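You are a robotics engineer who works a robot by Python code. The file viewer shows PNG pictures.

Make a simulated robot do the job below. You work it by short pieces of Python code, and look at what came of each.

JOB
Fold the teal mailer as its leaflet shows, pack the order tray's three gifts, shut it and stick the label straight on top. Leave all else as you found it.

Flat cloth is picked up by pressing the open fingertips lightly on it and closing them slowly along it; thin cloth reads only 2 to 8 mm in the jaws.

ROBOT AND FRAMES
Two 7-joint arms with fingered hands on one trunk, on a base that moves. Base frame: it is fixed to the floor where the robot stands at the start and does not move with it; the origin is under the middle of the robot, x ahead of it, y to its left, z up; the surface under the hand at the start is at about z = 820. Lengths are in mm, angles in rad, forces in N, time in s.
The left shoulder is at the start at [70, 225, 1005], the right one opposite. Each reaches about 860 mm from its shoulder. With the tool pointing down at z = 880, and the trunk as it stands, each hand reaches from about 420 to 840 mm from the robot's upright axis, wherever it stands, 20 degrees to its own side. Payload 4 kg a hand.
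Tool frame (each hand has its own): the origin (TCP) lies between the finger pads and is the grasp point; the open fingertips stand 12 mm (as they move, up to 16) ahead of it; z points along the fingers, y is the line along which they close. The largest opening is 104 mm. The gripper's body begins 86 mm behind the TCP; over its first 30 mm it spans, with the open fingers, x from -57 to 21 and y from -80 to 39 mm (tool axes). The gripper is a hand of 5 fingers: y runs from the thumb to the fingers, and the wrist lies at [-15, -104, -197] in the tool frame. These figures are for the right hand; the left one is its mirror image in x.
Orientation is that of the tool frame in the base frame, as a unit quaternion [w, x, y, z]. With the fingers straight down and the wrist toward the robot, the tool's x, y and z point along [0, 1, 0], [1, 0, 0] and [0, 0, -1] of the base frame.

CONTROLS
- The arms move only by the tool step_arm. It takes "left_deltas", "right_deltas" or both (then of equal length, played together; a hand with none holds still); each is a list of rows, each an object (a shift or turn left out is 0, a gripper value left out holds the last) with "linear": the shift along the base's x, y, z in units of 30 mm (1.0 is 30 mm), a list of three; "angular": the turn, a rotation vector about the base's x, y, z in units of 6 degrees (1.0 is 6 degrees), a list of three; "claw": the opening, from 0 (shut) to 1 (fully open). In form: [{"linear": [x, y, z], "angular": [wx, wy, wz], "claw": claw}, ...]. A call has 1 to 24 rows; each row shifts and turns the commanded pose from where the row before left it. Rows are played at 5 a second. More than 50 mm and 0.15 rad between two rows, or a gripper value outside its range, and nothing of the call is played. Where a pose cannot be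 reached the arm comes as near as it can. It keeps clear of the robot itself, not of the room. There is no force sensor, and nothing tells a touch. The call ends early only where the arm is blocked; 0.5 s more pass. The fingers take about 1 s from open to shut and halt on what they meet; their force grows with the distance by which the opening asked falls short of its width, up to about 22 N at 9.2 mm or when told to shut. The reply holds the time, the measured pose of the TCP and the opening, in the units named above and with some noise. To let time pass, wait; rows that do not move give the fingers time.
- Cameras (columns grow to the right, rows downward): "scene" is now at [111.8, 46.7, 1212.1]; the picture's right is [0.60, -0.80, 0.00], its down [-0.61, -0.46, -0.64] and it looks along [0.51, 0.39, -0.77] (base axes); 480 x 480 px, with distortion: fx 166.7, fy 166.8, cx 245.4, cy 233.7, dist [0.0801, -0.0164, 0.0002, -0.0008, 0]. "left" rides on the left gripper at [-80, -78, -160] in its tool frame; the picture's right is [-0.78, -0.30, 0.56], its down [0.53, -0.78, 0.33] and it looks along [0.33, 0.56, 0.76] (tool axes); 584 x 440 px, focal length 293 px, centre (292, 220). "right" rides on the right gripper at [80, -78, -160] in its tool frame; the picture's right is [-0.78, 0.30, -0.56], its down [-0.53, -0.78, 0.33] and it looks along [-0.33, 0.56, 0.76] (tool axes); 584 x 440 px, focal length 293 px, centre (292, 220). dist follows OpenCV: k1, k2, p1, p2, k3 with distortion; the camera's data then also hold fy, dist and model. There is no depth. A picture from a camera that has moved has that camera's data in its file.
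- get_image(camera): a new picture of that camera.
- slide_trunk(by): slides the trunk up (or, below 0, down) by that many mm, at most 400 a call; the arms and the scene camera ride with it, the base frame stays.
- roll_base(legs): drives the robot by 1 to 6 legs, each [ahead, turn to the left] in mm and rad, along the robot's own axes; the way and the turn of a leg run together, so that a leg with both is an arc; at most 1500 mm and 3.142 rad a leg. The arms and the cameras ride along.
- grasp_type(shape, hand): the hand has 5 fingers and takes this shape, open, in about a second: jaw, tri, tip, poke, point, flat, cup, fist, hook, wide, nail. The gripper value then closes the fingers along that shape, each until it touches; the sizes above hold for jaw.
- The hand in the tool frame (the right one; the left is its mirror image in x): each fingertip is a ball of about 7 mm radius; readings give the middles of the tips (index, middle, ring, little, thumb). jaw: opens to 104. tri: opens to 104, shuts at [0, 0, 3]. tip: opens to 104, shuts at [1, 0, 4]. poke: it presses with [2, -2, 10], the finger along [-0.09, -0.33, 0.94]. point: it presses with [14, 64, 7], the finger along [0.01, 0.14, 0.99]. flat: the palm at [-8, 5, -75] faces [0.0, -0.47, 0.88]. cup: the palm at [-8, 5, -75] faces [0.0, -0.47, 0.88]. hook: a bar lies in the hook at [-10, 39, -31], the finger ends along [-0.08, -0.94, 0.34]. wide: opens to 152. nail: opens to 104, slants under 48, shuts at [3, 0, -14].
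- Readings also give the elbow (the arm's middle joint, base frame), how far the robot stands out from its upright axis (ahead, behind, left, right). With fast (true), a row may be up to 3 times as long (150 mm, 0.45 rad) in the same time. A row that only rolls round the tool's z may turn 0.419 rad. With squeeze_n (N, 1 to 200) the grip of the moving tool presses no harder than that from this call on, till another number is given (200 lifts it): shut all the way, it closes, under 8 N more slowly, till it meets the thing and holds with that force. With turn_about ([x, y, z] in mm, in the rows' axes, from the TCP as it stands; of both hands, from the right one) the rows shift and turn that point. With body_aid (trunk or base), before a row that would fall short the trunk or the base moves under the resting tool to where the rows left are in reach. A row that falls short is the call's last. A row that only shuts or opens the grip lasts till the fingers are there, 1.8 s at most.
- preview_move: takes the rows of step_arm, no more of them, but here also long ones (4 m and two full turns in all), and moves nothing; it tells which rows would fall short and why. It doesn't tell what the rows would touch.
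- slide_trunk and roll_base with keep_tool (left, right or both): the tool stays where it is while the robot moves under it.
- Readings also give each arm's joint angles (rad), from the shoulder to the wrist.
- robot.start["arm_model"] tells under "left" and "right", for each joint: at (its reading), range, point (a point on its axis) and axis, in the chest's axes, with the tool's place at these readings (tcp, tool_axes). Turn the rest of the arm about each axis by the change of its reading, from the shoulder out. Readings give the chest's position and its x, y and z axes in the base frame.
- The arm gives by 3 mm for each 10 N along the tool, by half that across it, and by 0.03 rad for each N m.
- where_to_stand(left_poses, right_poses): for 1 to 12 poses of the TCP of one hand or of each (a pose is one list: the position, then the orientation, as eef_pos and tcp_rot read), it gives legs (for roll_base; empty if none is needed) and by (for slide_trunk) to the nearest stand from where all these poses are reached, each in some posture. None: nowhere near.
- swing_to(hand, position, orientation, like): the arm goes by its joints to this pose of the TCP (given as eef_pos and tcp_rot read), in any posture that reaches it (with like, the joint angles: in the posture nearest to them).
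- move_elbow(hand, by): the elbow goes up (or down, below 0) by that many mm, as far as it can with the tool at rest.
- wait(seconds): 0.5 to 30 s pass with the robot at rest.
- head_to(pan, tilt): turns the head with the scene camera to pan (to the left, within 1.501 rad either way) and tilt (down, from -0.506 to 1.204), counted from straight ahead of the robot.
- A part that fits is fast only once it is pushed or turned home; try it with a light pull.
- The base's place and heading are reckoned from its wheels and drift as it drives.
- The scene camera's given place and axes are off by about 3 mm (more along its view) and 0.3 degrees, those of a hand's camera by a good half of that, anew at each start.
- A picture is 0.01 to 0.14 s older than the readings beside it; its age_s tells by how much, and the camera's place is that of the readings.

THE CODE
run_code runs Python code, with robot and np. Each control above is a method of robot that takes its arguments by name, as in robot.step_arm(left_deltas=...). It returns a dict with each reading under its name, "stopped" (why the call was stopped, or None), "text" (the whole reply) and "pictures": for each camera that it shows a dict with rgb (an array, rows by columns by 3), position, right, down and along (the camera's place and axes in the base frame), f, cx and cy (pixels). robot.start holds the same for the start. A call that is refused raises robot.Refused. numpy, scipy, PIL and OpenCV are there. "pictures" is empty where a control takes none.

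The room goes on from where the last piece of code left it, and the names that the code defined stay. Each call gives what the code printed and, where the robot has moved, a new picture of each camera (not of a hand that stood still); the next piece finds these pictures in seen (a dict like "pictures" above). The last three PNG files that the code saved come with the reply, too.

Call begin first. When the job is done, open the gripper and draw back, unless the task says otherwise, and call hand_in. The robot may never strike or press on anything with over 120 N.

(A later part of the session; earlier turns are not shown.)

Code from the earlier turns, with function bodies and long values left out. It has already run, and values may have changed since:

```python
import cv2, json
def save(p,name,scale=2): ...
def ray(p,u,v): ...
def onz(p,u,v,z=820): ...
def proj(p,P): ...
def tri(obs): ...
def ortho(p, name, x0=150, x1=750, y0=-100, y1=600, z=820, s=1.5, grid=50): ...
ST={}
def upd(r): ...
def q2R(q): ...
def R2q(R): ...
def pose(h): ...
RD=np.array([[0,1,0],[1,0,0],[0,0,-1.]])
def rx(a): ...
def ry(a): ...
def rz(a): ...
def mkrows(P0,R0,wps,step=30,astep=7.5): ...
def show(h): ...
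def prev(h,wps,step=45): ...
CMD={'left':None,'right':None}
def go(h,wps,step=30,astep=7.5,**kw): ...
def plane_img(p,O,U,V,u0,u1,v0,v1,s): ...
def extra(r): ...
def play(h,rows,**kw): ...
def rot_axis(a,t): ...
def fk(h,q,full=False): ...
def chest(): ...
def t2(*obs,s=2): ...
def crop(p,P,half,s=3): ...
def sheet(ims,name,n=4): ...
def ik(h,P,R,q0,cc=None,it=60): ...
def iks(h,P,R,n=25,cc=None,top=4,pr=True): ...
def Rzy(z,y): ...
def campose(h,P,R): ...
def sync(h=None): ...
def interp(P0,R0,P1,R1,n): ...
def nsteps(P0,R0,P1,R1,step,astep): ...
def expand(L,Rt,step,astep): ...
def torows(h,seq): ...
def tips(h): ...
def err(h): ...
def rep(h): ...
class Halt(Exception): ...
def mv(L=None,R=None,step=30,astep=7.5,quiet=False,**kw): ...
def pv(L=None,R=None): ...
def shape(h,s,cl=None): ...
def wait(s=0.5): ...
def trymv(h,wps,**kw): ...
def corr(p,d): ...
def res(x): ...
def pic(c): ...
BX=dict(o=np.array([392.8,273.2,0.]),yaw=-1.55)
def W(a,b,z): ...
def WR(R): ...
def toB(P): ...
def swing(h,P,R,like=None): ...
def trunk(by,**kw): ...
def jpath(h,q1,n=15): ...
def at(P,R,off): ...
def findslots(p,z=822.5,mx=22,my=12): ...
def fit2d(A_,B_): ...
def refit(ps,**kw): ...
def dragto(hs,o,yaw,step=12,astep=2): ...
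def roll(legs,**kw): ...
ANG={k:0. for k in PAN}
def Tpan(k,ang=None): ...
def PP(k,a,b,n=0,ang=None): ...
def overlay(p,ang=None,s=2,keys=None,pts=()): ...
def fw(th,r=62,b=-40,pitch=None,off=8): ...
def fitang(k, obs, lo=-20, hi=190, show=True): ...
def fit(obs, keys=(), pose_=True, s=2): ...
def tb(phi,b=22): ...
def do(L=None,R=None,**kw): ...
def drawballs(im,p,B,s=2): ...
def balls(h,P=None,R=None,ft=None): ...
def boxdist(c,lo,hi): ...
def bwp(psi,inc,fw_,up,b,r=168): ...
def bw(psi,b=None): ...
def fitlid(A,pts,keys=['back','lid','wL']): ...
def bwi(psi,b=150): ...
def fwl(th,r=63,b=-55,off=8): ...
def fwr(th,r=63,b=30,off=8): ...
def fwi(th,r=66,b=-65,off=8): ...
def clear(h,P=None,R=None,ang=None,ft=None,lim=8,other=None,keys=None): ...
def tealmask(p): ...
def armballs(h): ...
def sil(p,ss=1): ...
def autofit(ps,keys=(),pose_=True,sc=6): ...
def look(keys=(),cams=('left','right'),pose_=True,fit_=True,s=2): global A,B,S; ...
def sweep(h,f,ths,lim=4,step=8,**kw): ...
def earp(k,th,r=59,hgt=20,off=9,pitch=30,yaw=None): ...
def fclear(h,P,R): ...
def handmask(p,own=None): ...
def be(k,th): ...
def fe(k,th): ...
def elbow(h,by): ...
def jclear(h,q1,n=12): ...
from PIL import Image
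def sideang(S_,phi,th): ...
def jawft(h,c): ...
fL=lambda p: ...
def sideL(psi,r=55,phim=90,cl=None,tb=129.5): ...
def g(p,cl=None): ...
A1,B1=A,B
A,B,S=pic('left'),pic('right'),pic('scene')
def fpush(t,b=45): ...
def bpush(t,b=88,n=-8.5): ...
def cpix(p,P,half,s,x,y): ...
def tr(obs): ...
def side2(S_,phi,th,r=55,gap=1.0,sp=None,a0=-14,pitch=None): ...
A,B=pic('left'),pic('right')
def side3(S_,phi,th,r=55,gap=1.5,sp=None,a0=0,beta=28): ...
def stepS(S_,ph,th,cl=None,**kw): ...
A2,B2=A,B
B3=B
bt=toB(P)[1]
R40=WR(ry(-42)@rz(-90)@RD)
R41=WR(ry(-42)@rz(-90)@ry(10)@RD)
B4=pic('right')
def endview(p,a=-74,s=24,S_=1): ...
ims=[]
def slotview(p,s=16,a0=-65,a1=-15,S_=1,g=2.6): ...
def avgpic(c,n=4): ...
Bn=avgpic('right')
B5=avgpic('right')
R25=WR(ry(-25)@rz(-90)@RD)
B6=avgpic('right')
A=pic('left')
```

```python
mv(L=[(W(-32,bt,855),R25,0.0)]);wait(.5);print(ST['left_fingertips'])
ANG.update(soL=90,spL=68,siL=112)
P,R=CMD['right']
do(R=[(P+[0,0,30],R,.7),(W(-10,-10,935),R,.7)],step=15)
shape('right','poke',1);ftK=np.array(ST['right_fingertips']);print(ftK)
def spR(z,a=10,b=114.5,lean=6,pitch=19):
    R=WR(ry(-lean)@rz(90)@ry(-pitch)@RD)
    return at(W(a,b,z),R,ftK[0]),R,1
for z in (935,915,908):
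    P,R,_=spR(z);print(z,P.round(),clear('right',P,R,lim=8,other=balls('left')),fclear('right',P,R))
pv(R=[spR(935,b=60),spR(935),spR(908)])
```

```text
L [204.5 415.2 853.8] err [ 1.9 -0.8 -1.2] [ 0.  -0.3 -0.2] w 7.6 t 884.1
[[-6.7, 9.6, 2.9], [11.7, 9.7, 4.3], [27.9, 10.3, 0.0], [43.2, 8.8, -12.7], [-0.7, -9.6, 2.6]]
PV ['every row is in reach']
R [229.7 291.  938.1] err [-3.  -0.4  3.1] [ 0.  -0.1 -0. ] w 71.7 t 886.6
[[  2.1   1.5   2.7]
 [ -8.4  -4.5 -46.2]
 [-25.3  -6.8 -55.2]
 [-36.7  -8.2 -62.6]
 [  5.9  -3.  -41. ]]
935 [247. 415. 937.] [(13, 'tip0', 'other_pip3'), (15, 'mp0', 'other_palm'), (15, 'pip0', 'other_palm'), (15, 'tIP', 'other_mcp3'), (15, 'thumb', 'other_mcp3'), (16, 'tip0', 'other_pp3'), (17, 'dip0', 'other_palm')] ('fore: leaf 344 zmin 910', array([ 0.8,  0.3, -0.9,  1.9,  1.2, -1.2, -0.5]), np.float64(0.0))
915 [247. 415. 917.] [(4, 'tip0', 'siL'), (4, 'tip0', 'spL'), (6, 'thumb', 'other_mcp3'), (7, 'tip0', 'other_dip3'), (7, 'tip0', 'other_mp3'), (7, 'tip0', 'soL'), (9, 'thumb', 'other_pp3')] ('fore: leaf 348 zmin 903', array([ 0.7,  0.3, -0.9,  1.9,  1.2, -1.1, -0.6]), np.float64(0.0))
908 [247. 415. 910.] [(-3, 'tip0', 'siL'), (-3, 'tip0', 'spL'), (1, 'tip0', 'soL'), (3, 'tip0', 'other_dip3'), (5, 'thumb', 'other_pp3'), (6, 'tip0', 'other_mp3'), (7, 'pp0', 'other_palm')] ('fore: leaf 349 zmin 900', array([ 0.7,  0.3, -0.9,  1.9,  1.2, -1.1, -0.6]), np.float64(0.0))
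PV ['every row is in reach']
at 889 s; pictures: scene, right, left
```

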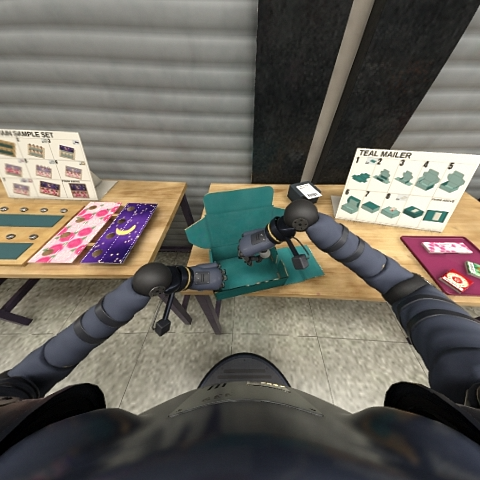

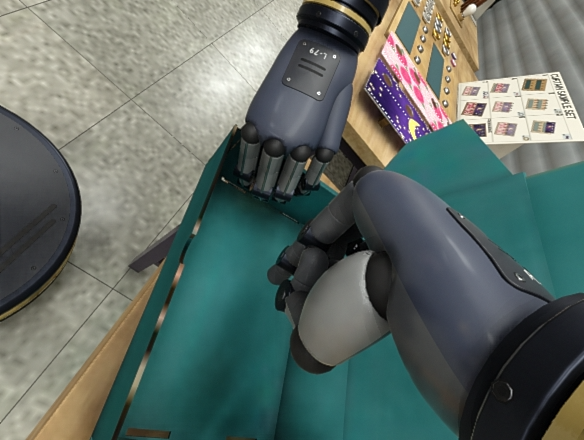

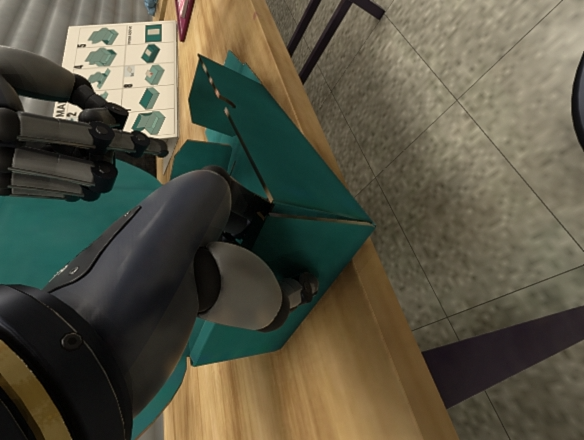

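```python
print(ST['left_fingertips']);rep('left')
c0=W(-32,bt,0);BX['yaw']=15.;BX['o']=c0-rz(15)@np.array([-32,bt,0])
look(keys=('back','front'),cams=('left','right','scene'))
overlay(S).crop((300,330,720,650)).resize((1050,800)).save('s.png')
```

```text
[[-6.0, 11.3, 3.1], [11.6, 9.3, 4.5], [27.0, 9.1, -1.6], [41.2, 7.2, -11.7], [-0.7, -8.7, 2.2]]
L [205.7 414.3 854.3] err [ 3.1 -1.7 -0.7] [-0.1 -0.2 -0.1] w 5.8 t 888.7
fit o [259.8 305.7] yaw 12.5 {'back': 85.6, 'front': 85.6}
at 889 s; pictures: a.png, b.png, s.png
```

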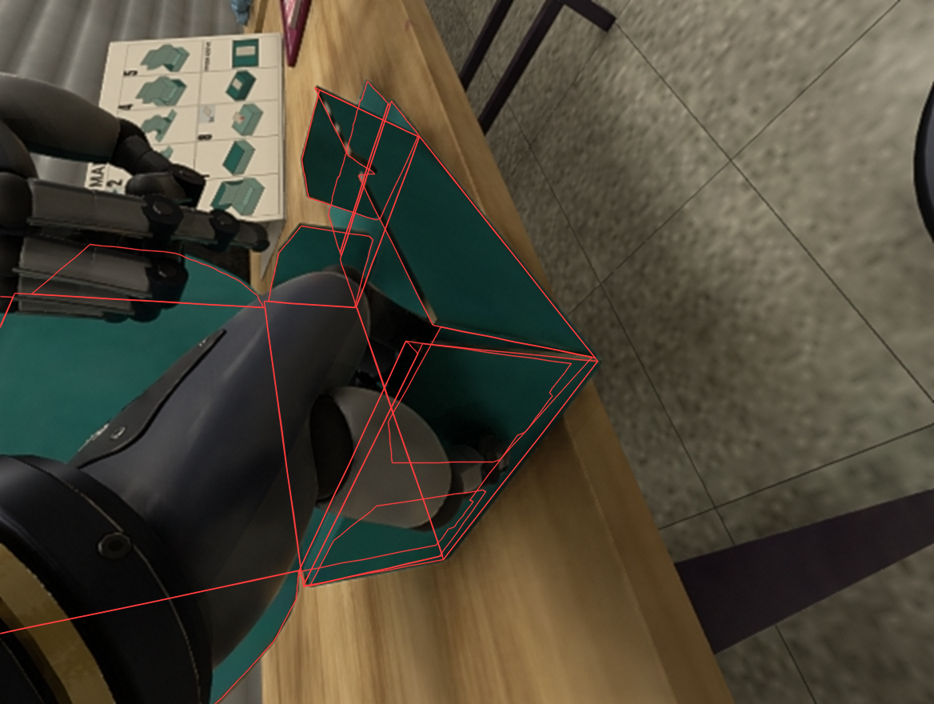

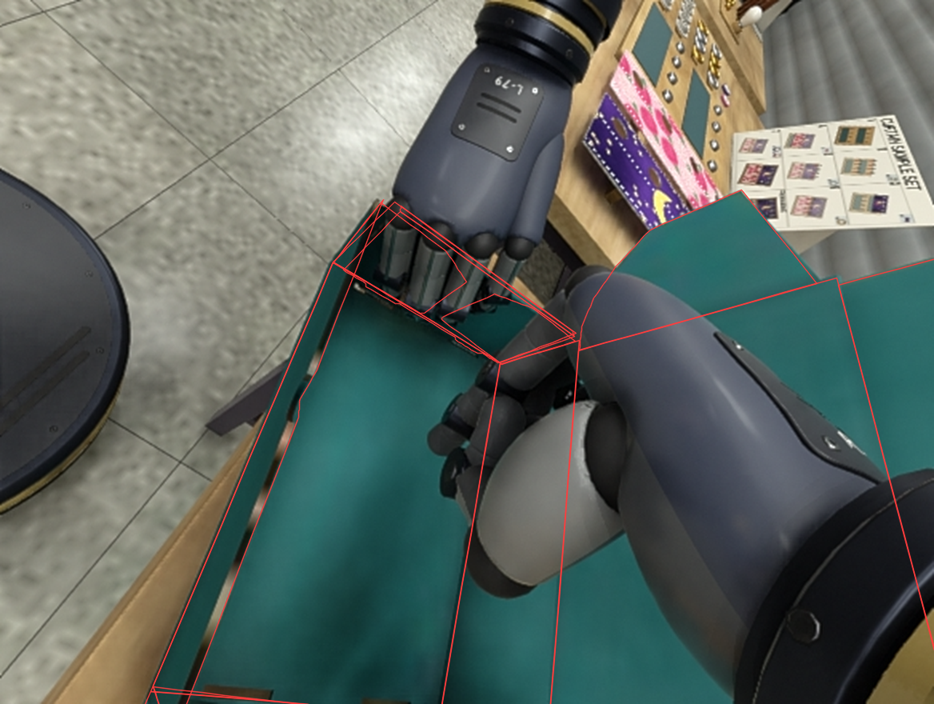

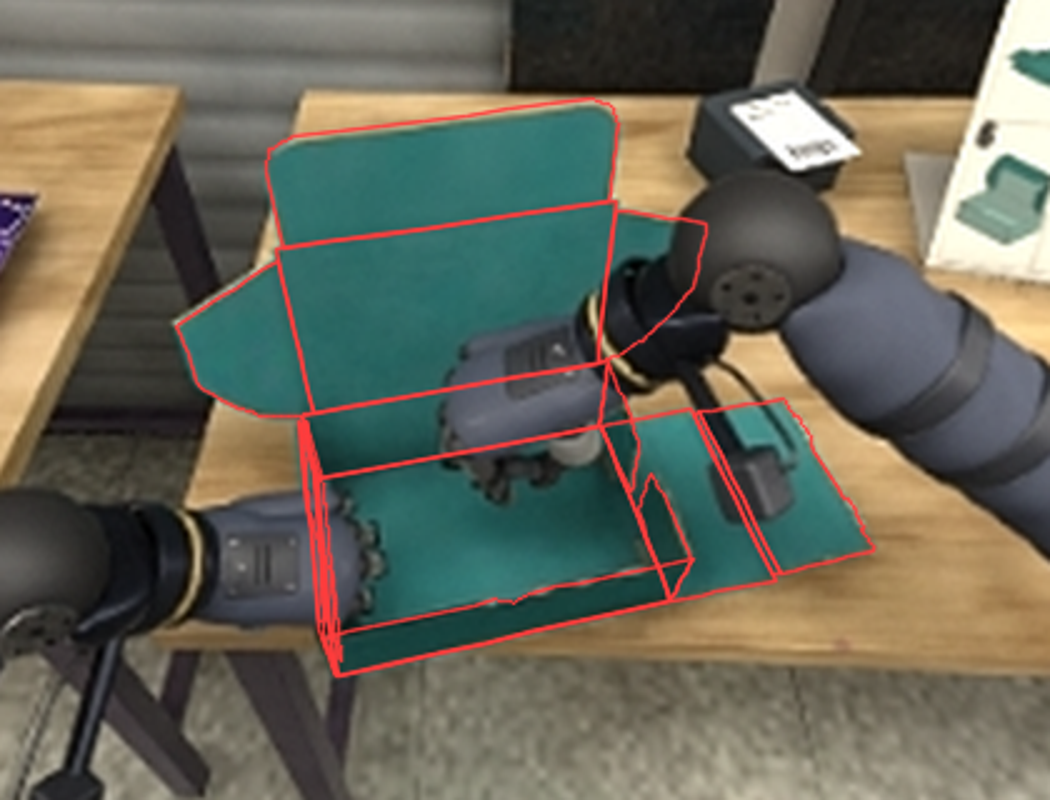

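```python
def spR(z,a=18,b=115,lean=10,pitch=19):
    R=WR(ry(-lean)@rz(90)@ry(-pitch)@RD)
    return at(W(a,b,z),R,ftK[0]),R,1
for z in (935,915,908):
    P,R,_=spR(z);print(z,P.round(),clear('right',P,R,lim=6,other=balls('left')))
do(R=[spR(935,b=60),spR(930),spR(916)],step=12);wait(.5)
print(toB(tips('right')[0]).round(1))
look(fit_=False)
sheet([crop(A,W(10,115,900),60,6),crop(B,W(10,115,880),60,6)],'c.png',2)
```

```text
935 [255. 420. 937.] []
915 [255. 420. 917.] [(4, 'tip0', 'siL'), (4, 'tip0', 'spL'), (13, 'pp0', 'other_palm'), (14, 'tip0', 'other_dip3'), (15, 'pip0', 'other_palm'), (15, 'thumb', 'other_mcp3'), (16, 'thumb', 'other_pp3')]
908 [255. 420. 910.] [(-3, 'tip0', 'siL'), (-3, 'tip0', 'spL'), (0, 'tip0', 'soL'), (10, 'pp0', 'other_palm'), (11, 'tip0', 'other_dip3'), (12, 'mcp0', 'other_palm'), (12, 'thumb', 'other_pp3')]
PV ['every row is in reach']
R [251.8 420.2 919.3] err [-2.9  0.2  0.9] [-0.1 -0.2 -0.1] w 0.0 t 891.8
[ 15.3 115.7 917.1]
at 892 s; pictures: scene, right, a.png, b.png, c.png
```

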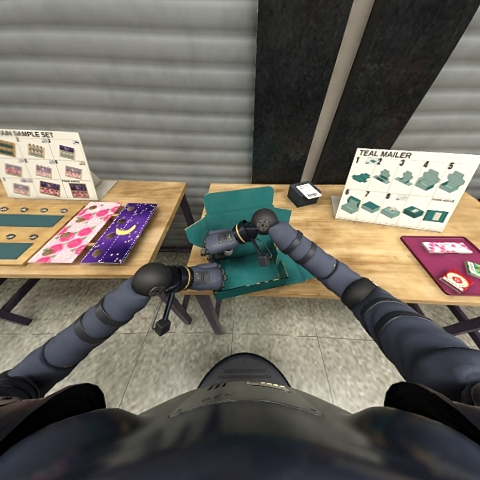

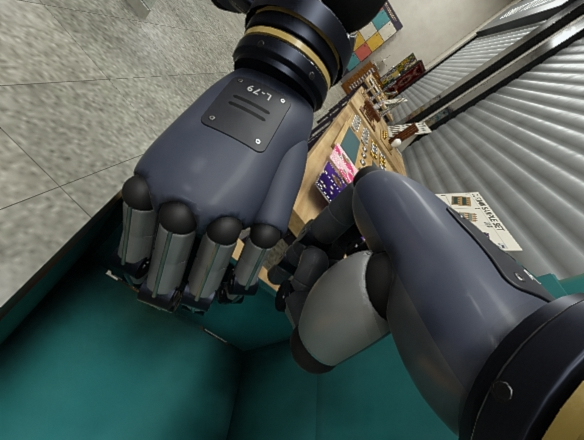

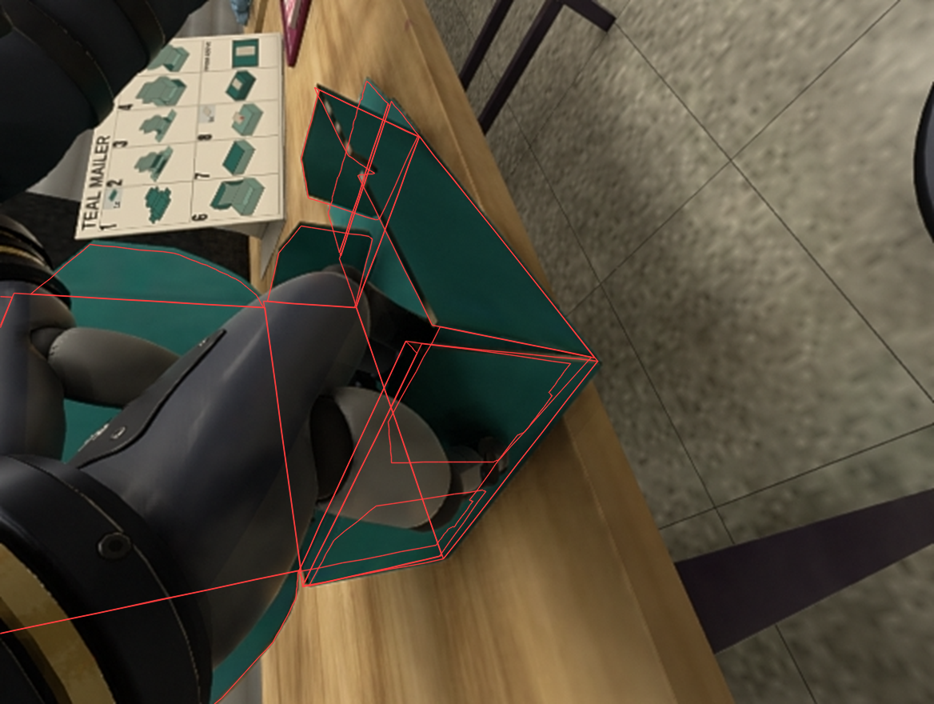

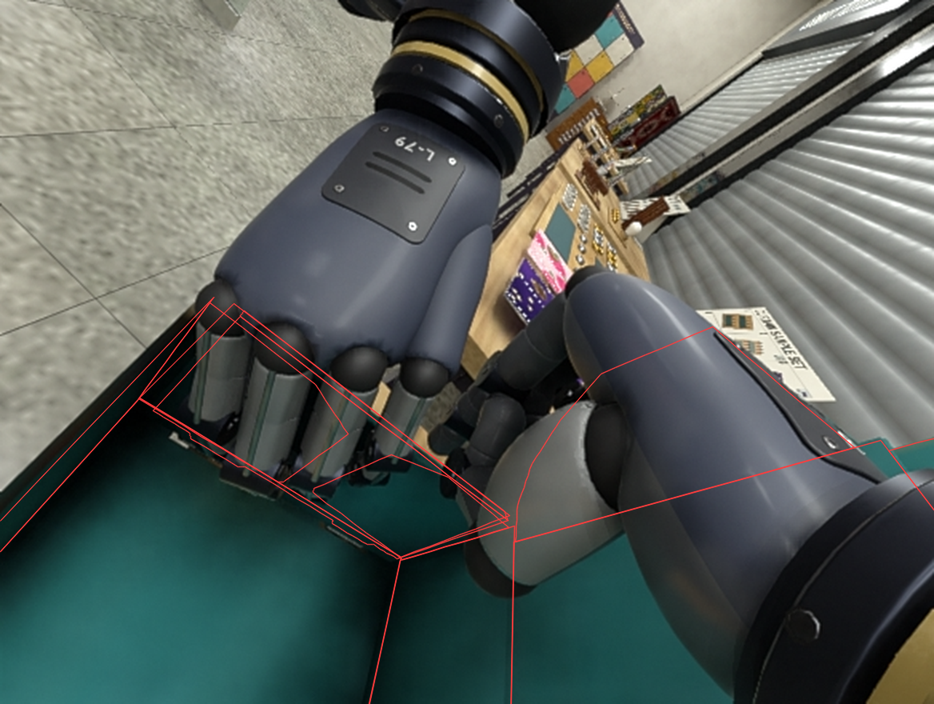

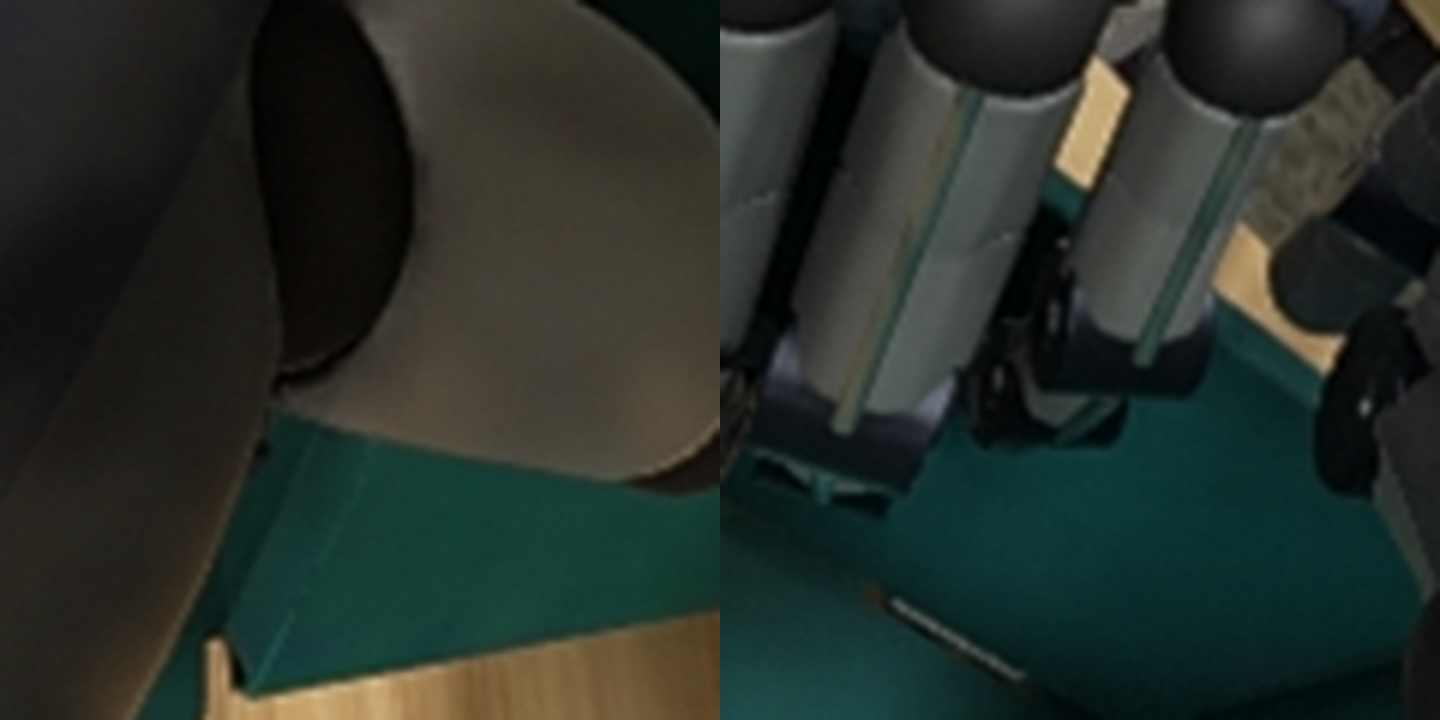

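```python
print([toB(t).round(1) for t in tips('left')])
ims=[slotview(avgpic('right',3),a0=15,a1=65,s=12,g=3.5)]
for z in (908,904,900,897):
    mv(R=[spR(z,b=114.5)],quiet=True);wait(.5);e,a=err('right');print(z,toB(tips('right')[0]).round(1),e.round(1),a.round(1),ST['right_fingertips'][0],'L',err('left')[0].round(1))
    ims.append(slotview(avgpic('right',3),a0=15,a1=65,s=12,g=3.5))
    if e[2]>11: break
A=avgpic('left',3)
sheet(ims,'c.png',2);endview(A).save('d.png')
```

```text
[array([-35.2, 107.3, 849. ]), array([-18.5, 106.7, 855.2]), array([ -5.7, 105.5, 866.6]), array([  1.5, 105.8, 882.4]), array([-27.3, 125.4, 851.9])]
908 [ 14.8 114.  910.1] [-3.  -1.2  2.1] [-0.1 -0.1 -0. ] [2.1, 1.5, 2.7] L [ 3.2 -1.7 -0.7]
904 [ 16.2 114.6 908.5] [-1.8 -0.3  4.5] [ 0.2 -0.1 -0. ] [2.1, 1.5, 2.7] L [ 3.  -1.5 -1.2]
900 [ 16.  112.7 905.8] [-2.5  0.1  6.6] [ 0.4 -0.1 -0.1] [1.8, -1.1, 2.7] L [ 3.2 -1.7 -1.2]
897 [ 15.3 116.4 907.6] [-2.6  1.2 10.2] [ 0.5 -0.1 -0.1] [2.4, 1.8, 2.3] L [ 3.1 -1.8 -1.2]
at 897 s; pictures: scene, right, c.png, d.png
```

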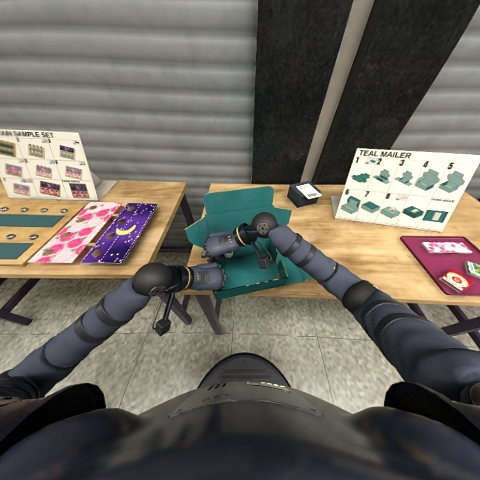

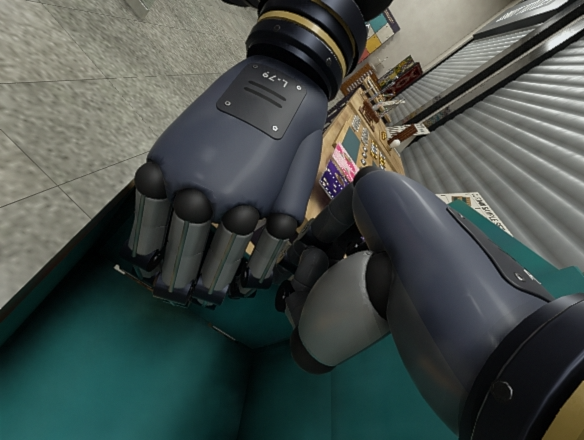

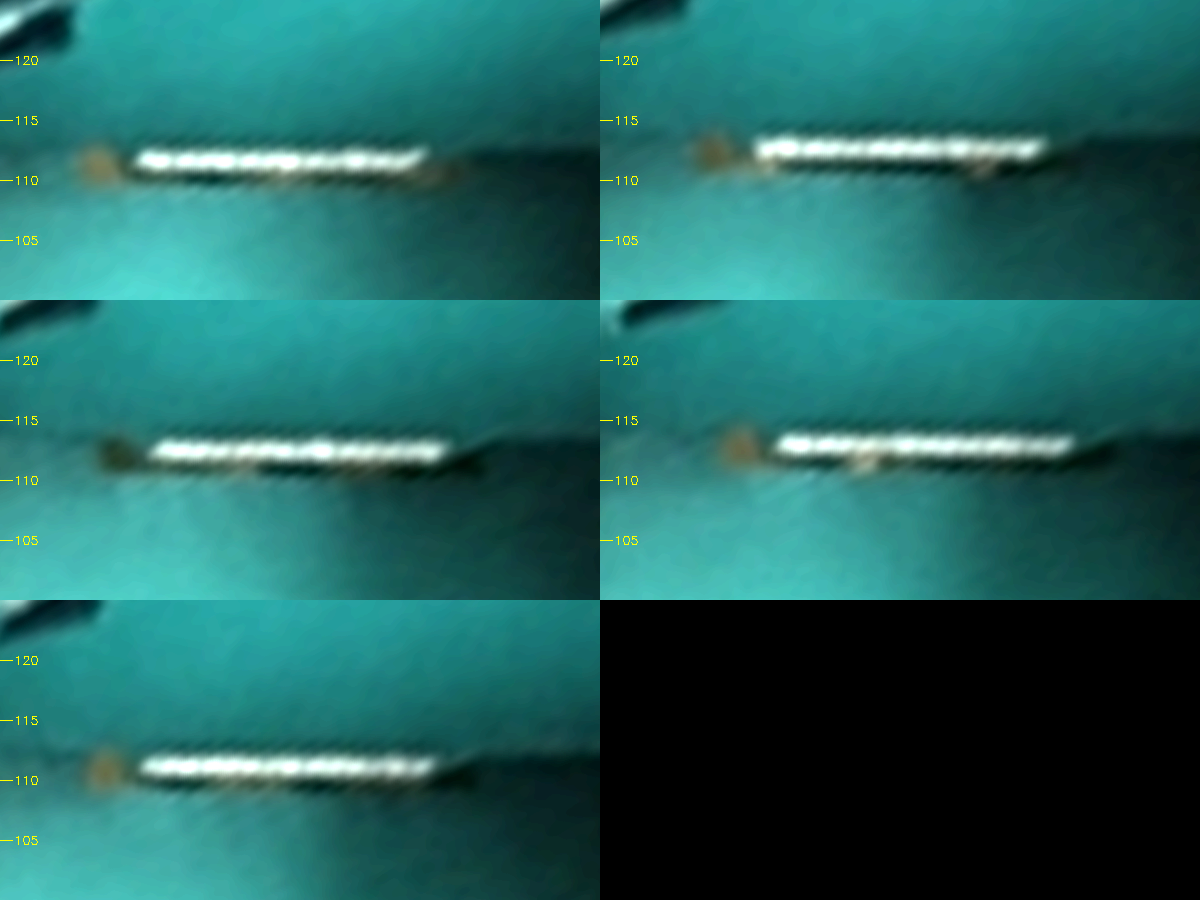

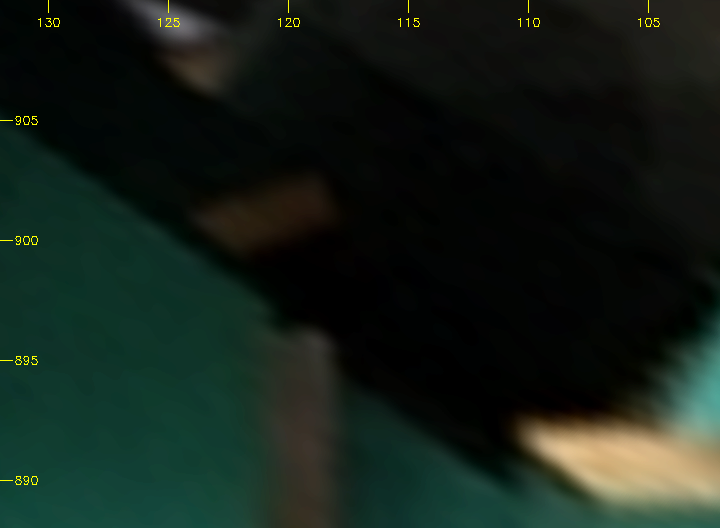

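```python
PL,RL=CMD['left']
ims=[];evs=[]
for dz,z in ((6,897),(11,897),(11,893)):
    mv(L=[(PL-[0,0,dz],RL,0.0)],R=[spR(z,b=114.5)],quiet=True);wait(.7);e,a=err('right');print(z,toB(tips('right')[0]).round(1),e.round(1),a.round(1),ST['right_fingertips'][0],'L',err('left')[0].round(1))
    ims.append(slotview(avgpic('right',3),a0=15,a1=65,s=12,g=3.5));evs.append(endview(avgpic('left',3),s=16).point(lambda v:min(255,v*2)))
sheet(ims,'c.png',3);sheet(evs,'d.png',3)
```

```text
897 [ 15.9 115.6 907.4] [-2.9  1.2 10.2] [ 0.5 -0.2 -0.1] [1.6, 0.9, 2.4] L [ 1.  -1.6  4.3]
897 [ 15.5 114.4 906. ] [-3.   0.1  9.5] [ 0.5 -0.2 -0.1] [1.8, 0.5, 3.0] L [ 1.1 -2.   8.4]
893 [ 15.3 113.6 905. ] [-2.5  1.5 12.4] [ 0.6 -0.4 -0.1] [2.7, -1.3, 2.0] L [ 2.6 -2.9  7.2]
at 901 s; pictures: scene, c.png, d.png
```

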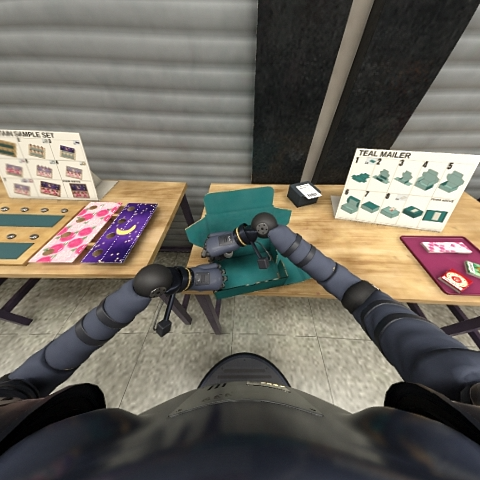

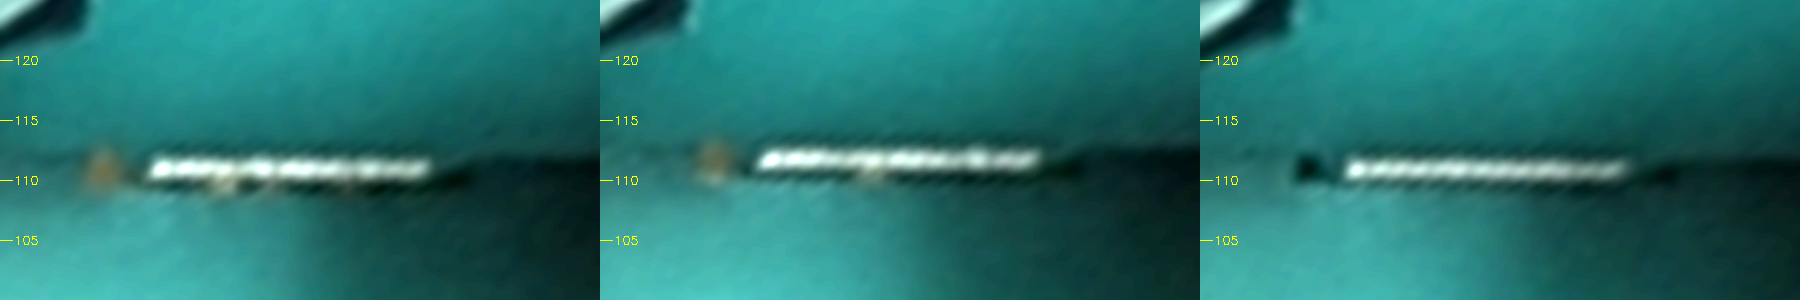

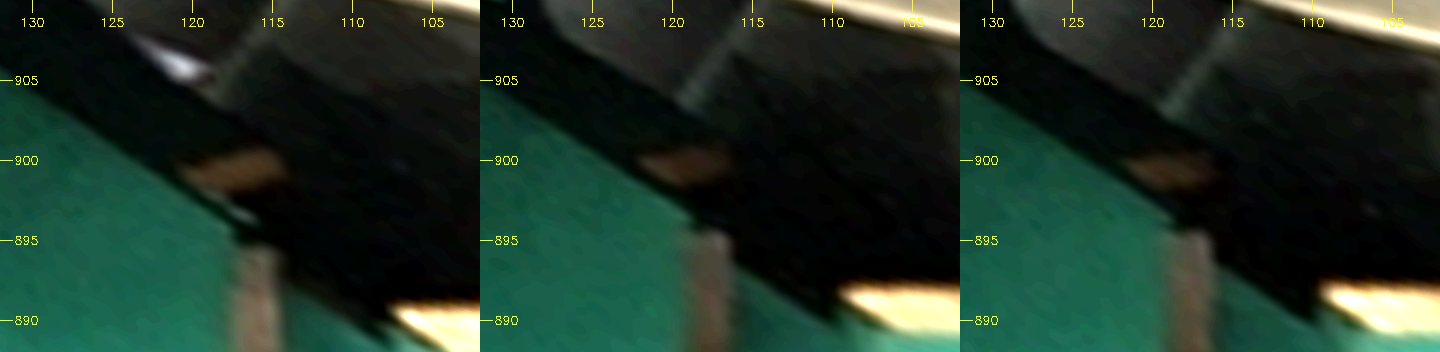

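```python
mv(R=[spR(890.5,b=114.5)],quiet=True);wait(3);rep('right');rep('left')
ims=[slotview(avgpic('right',3),a0=15,a1=65,s=12,g=3.5)];evs=[endview(avgpic('left',3),s=16).point(lambda v:min(255,v*2))]
mv(L=[(PL-[0,0,4],RL,0.0)],quiet=True)
mv(L=[(PL-[0,0,4],RL,0.3)]);wait(1)
ims.append(slotview(avgpic('right',3),a0=15,a1=65,s=12,g=3.5));evs.append(endview(avgpic('left',3),s=16).point(lambda v:min(255,v*2)))
mv(R=[spR(903,b=114.5)],step=6,quiet=True);mv(R=[spR(918,b=114.5)],step=6);wait(2)
B=avgpic('right',3)
ims.append(slotview(B,a0=15,a1=65,s=12,g=3.5));evs.append(endview(avgpic('left',3),s=16).point(lambda v:min(255,v*2)))
sheet(ims,'c.png',3);sheet(evs,'d.png',3);save(B,'b.png',1.6)
```

```text
R [252.  418.8 907.9] err [-2.8 -0.7 15. ] [ 0.8 -0.6 -0.2] w 0.0 t 904.1
L [203.4 413.  851.6] err [ 0.8 -3.   7.6] [-0.2 -0.9  0. ] w 7.1 t 904.1
L [202.9 413.2 850.1] err [ 0.3 -2.8 -0.9] [ 0.  -0.3 -0.1] w 30.3 t 906.1
R [252.7 419.1 922.1] err [-2.1 -0.4  1.7] [ 0.   0.1 -0. ] w 0.0 t 909.2
at 911 s; pictures: scene, right, left, c.png, d.png, b.png
```

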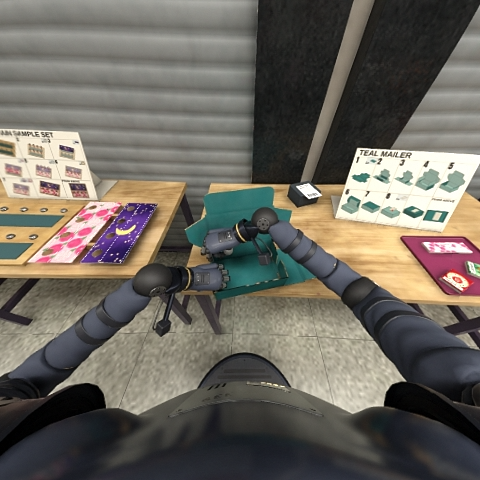

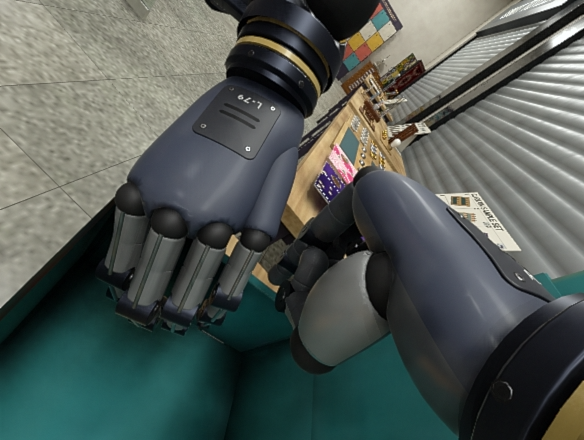

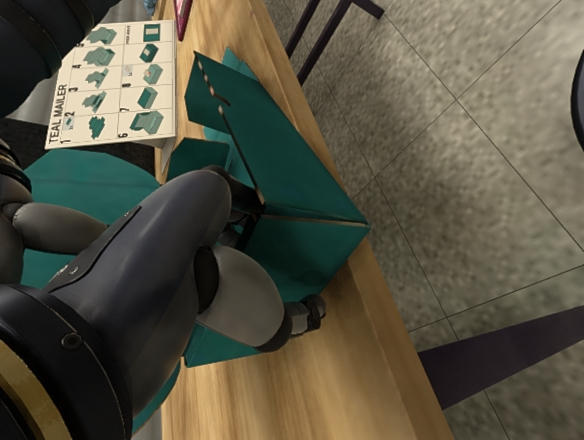

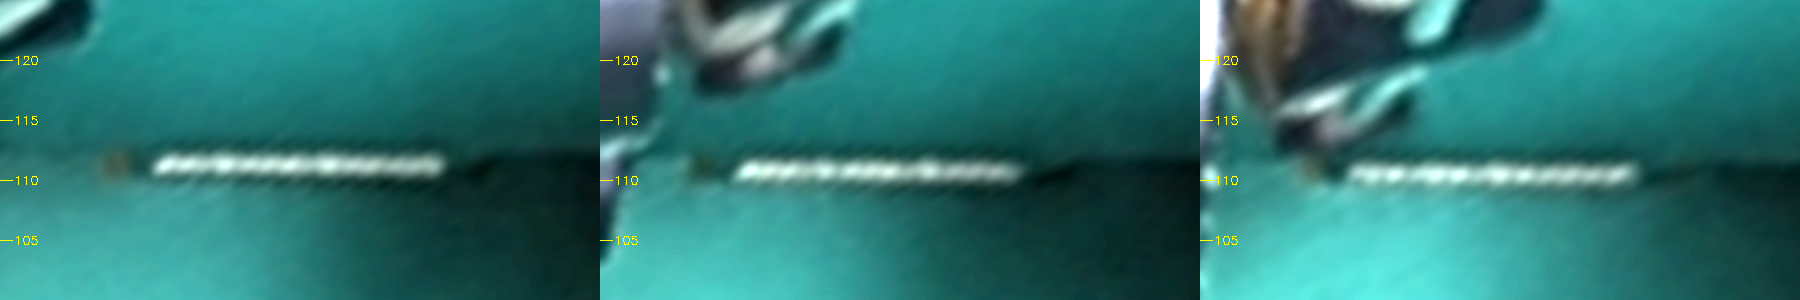

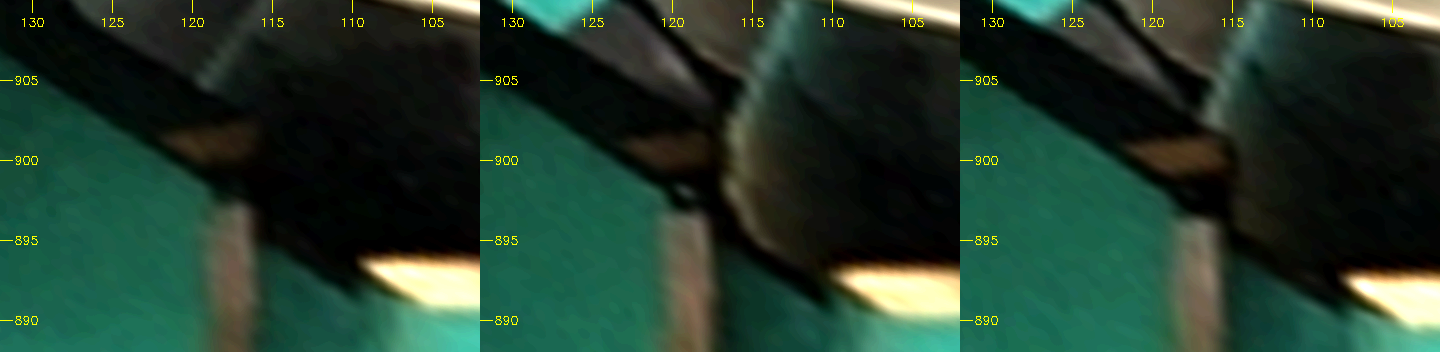

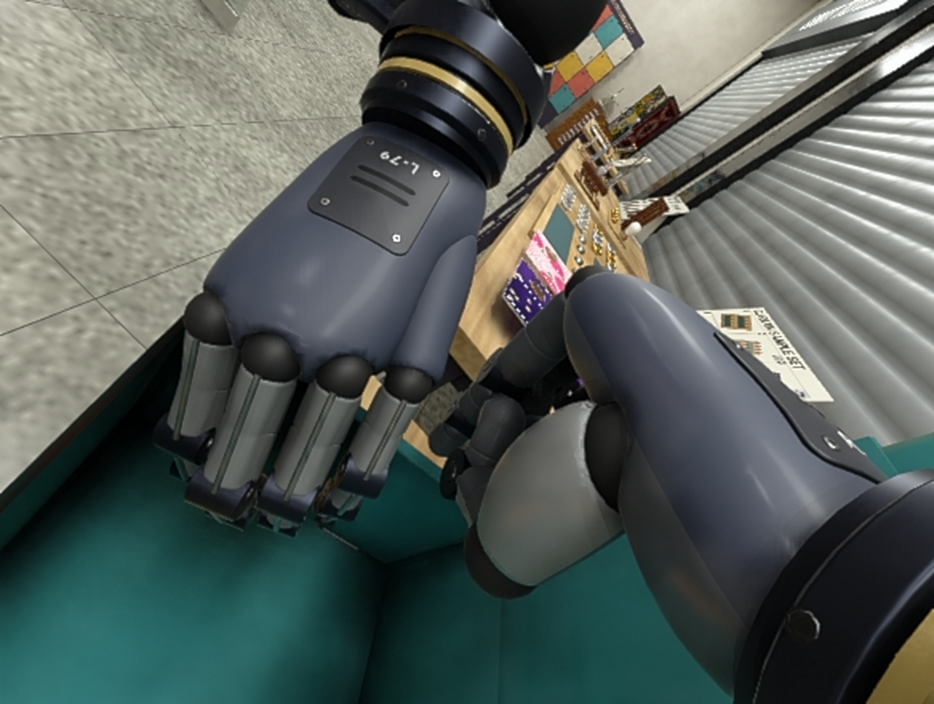

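```python
ANG.update(soL=90,spL=89,siL=91,front=87,back=87)
Rr0=rz(60)@ry(-15)@RD
do(R=[spR(945,b=60),(np.array([170,170,1000.]),Rr0,1)])
look(keys=('back','front'),cams=('left','right','scene'))
print([toB(t).round(1) for t in tips('left')])
```

```text
PV ['right hand would fall short: row 8 (row 8: joint 4 at its end (1 is at the shoulder); short by 30.0 mm and 0.105 rad; the last pose is in reach with the trunk moved by 100.0 mm; with body_aid the robot looks for a place from which the rows are in reach)']
Traceback (most recent call last):
  File "code143", line 3, in <module>
    do(R=[spR(945,b=60),(np.array([170,170,1000.]),Rr0,1)])
    ~~^^^^^^^^^^^^^^^^^^^^^^^^^^^^^^^^^^^^^^^^^^^^^^^^^^^^^
  File "code46", line 3, in do
    if not pv(L=L,R=R): raise Halt()
                        ^^^^^^^^^^^^
Halt
at 911 s; pictures: scene
```

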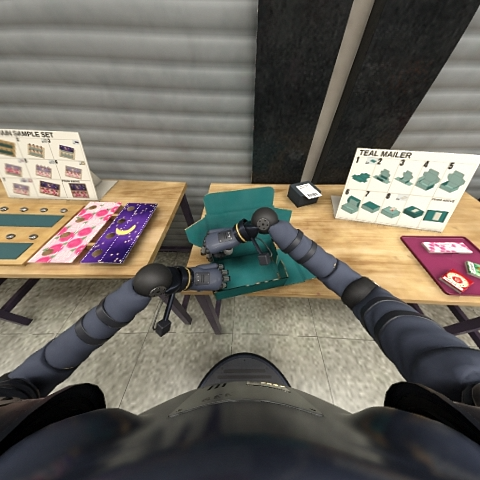

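```python
Rr0=rz(85)@ry(-20)@RD
do(R=[spR(945,b=60),(np.array([210,150,955.]),Rr0,1)])
look(keys=('back','front'),cams=('left','right','scene'))
print([toB(t).round(1) for t in tips('left')])
```

```text
PV ['every row is in reach']
R [207.1 149.7 957.3] err [-2.9 -0.3  2.3] [ 0.  -0.2  0.1] w 0.0 t 913.9
fit o [262.2 305.7] yaw 11.8 {'back': 86.4, 'front': 90.9}
[array([-40.1,  95. , 844.5]), array([-25.1,  94.5, 851.1]), array([-13.1,  92.6, 861.6]), array([ -4.6,  88.4, 879.9]), array([-29.2, 140.1, 846.8])]
at 914 s; pictures: scene, right, a.png, b.png
```

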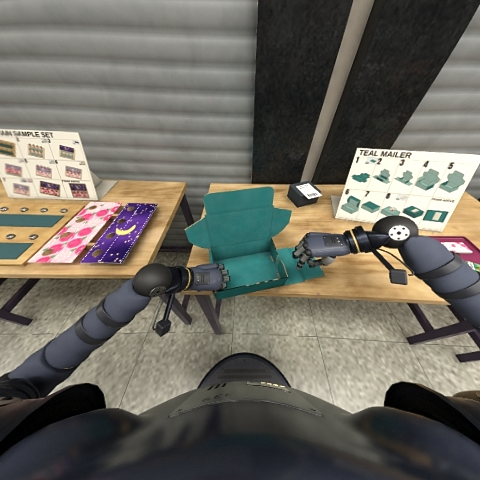

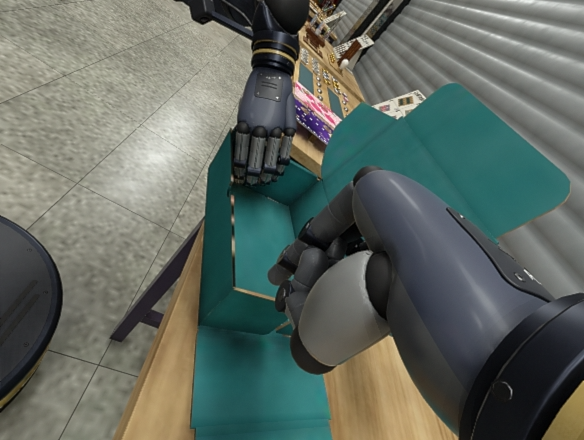

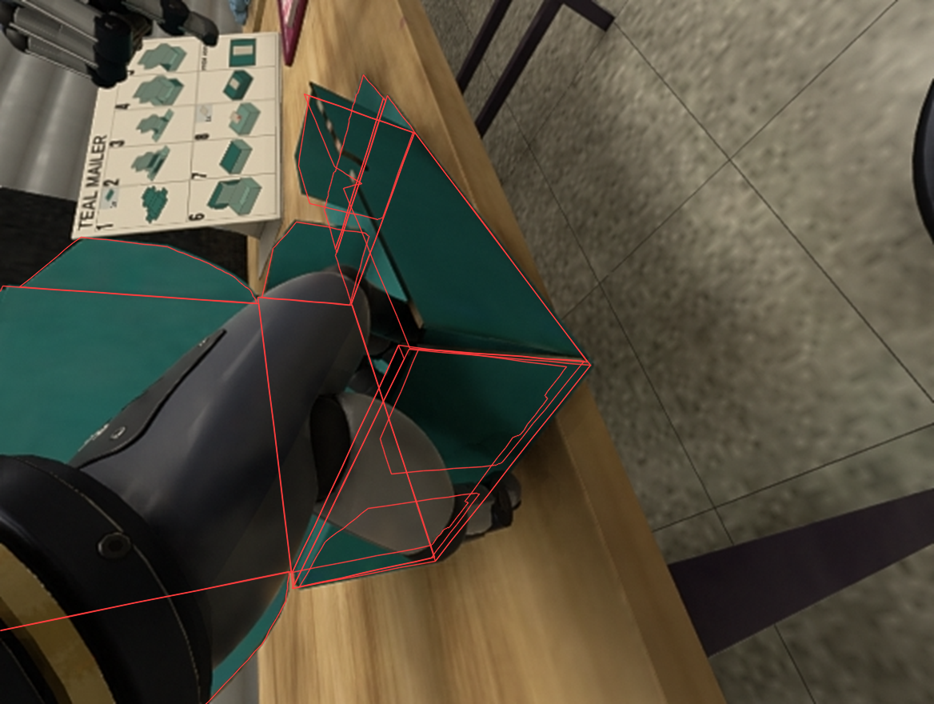

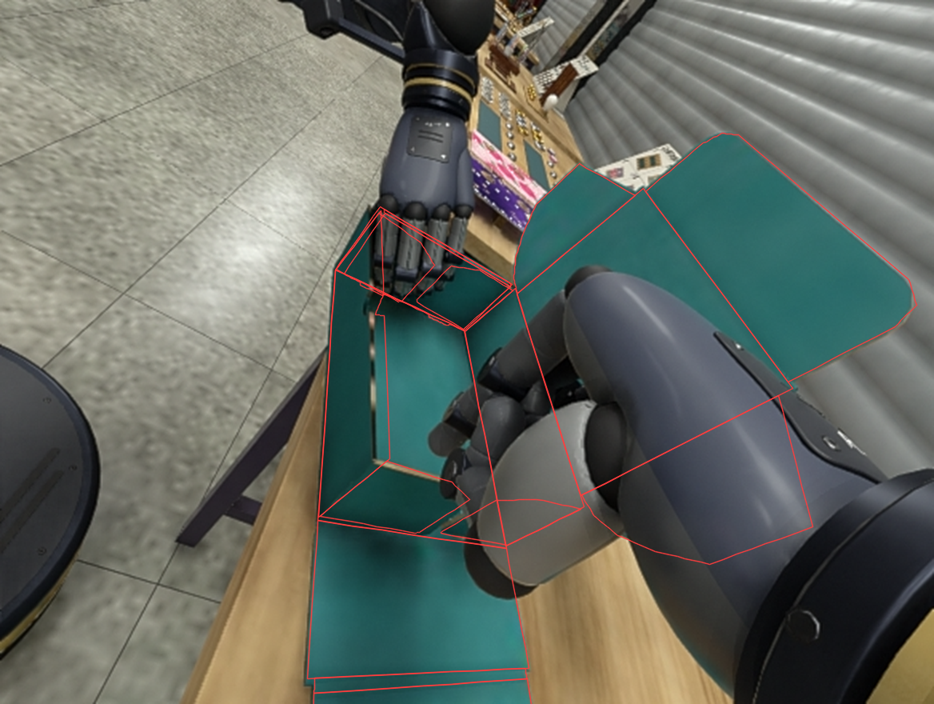

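```python
ANG['front']=86
P,R=CMD['left']
mv(L=[(P,R,0.0)],squeeze_n=10);wait(.5)
dragto(['left'],(254,292),-10,step=10,astep=2.5)
wait(.5)
look(keys=('back',),cams=('left','right','scene'))
print([toB(t).round(1) for t in tips('left')]);print(PP('siR',-71,-278.5).round(),W(-78,-119,0).round(),W(-78,119,0).round())
```

```text
L [203.9 414.4 852. ] err [ 1.3 -1.6  1. ] [ 0.  -0.1 -0.1] w 7.3 t 916.1
PV ['every row is in reach']
L [241.  414.7 851.2] err [ 1.4 -1.8  0.2] [0.1 0.1 0.1] w 5.1 t 918.9
fit o [271.2 299.7] yaw -2.1 {'back': 85.9}
[array([-40.7, 105.9, 845.2]), array([-25.2, 103.6, 852.3]), array([-11.4, 104.9, 863. ]), array([ -4.7,  99.4, 880. ]), array([-31.7, 124.7, 848.3])]
[190.  24. 822.] [189. 184.   0.] [198. 421.   0.]
at 919 s; pictures: scene, left, a.png, b.png
```

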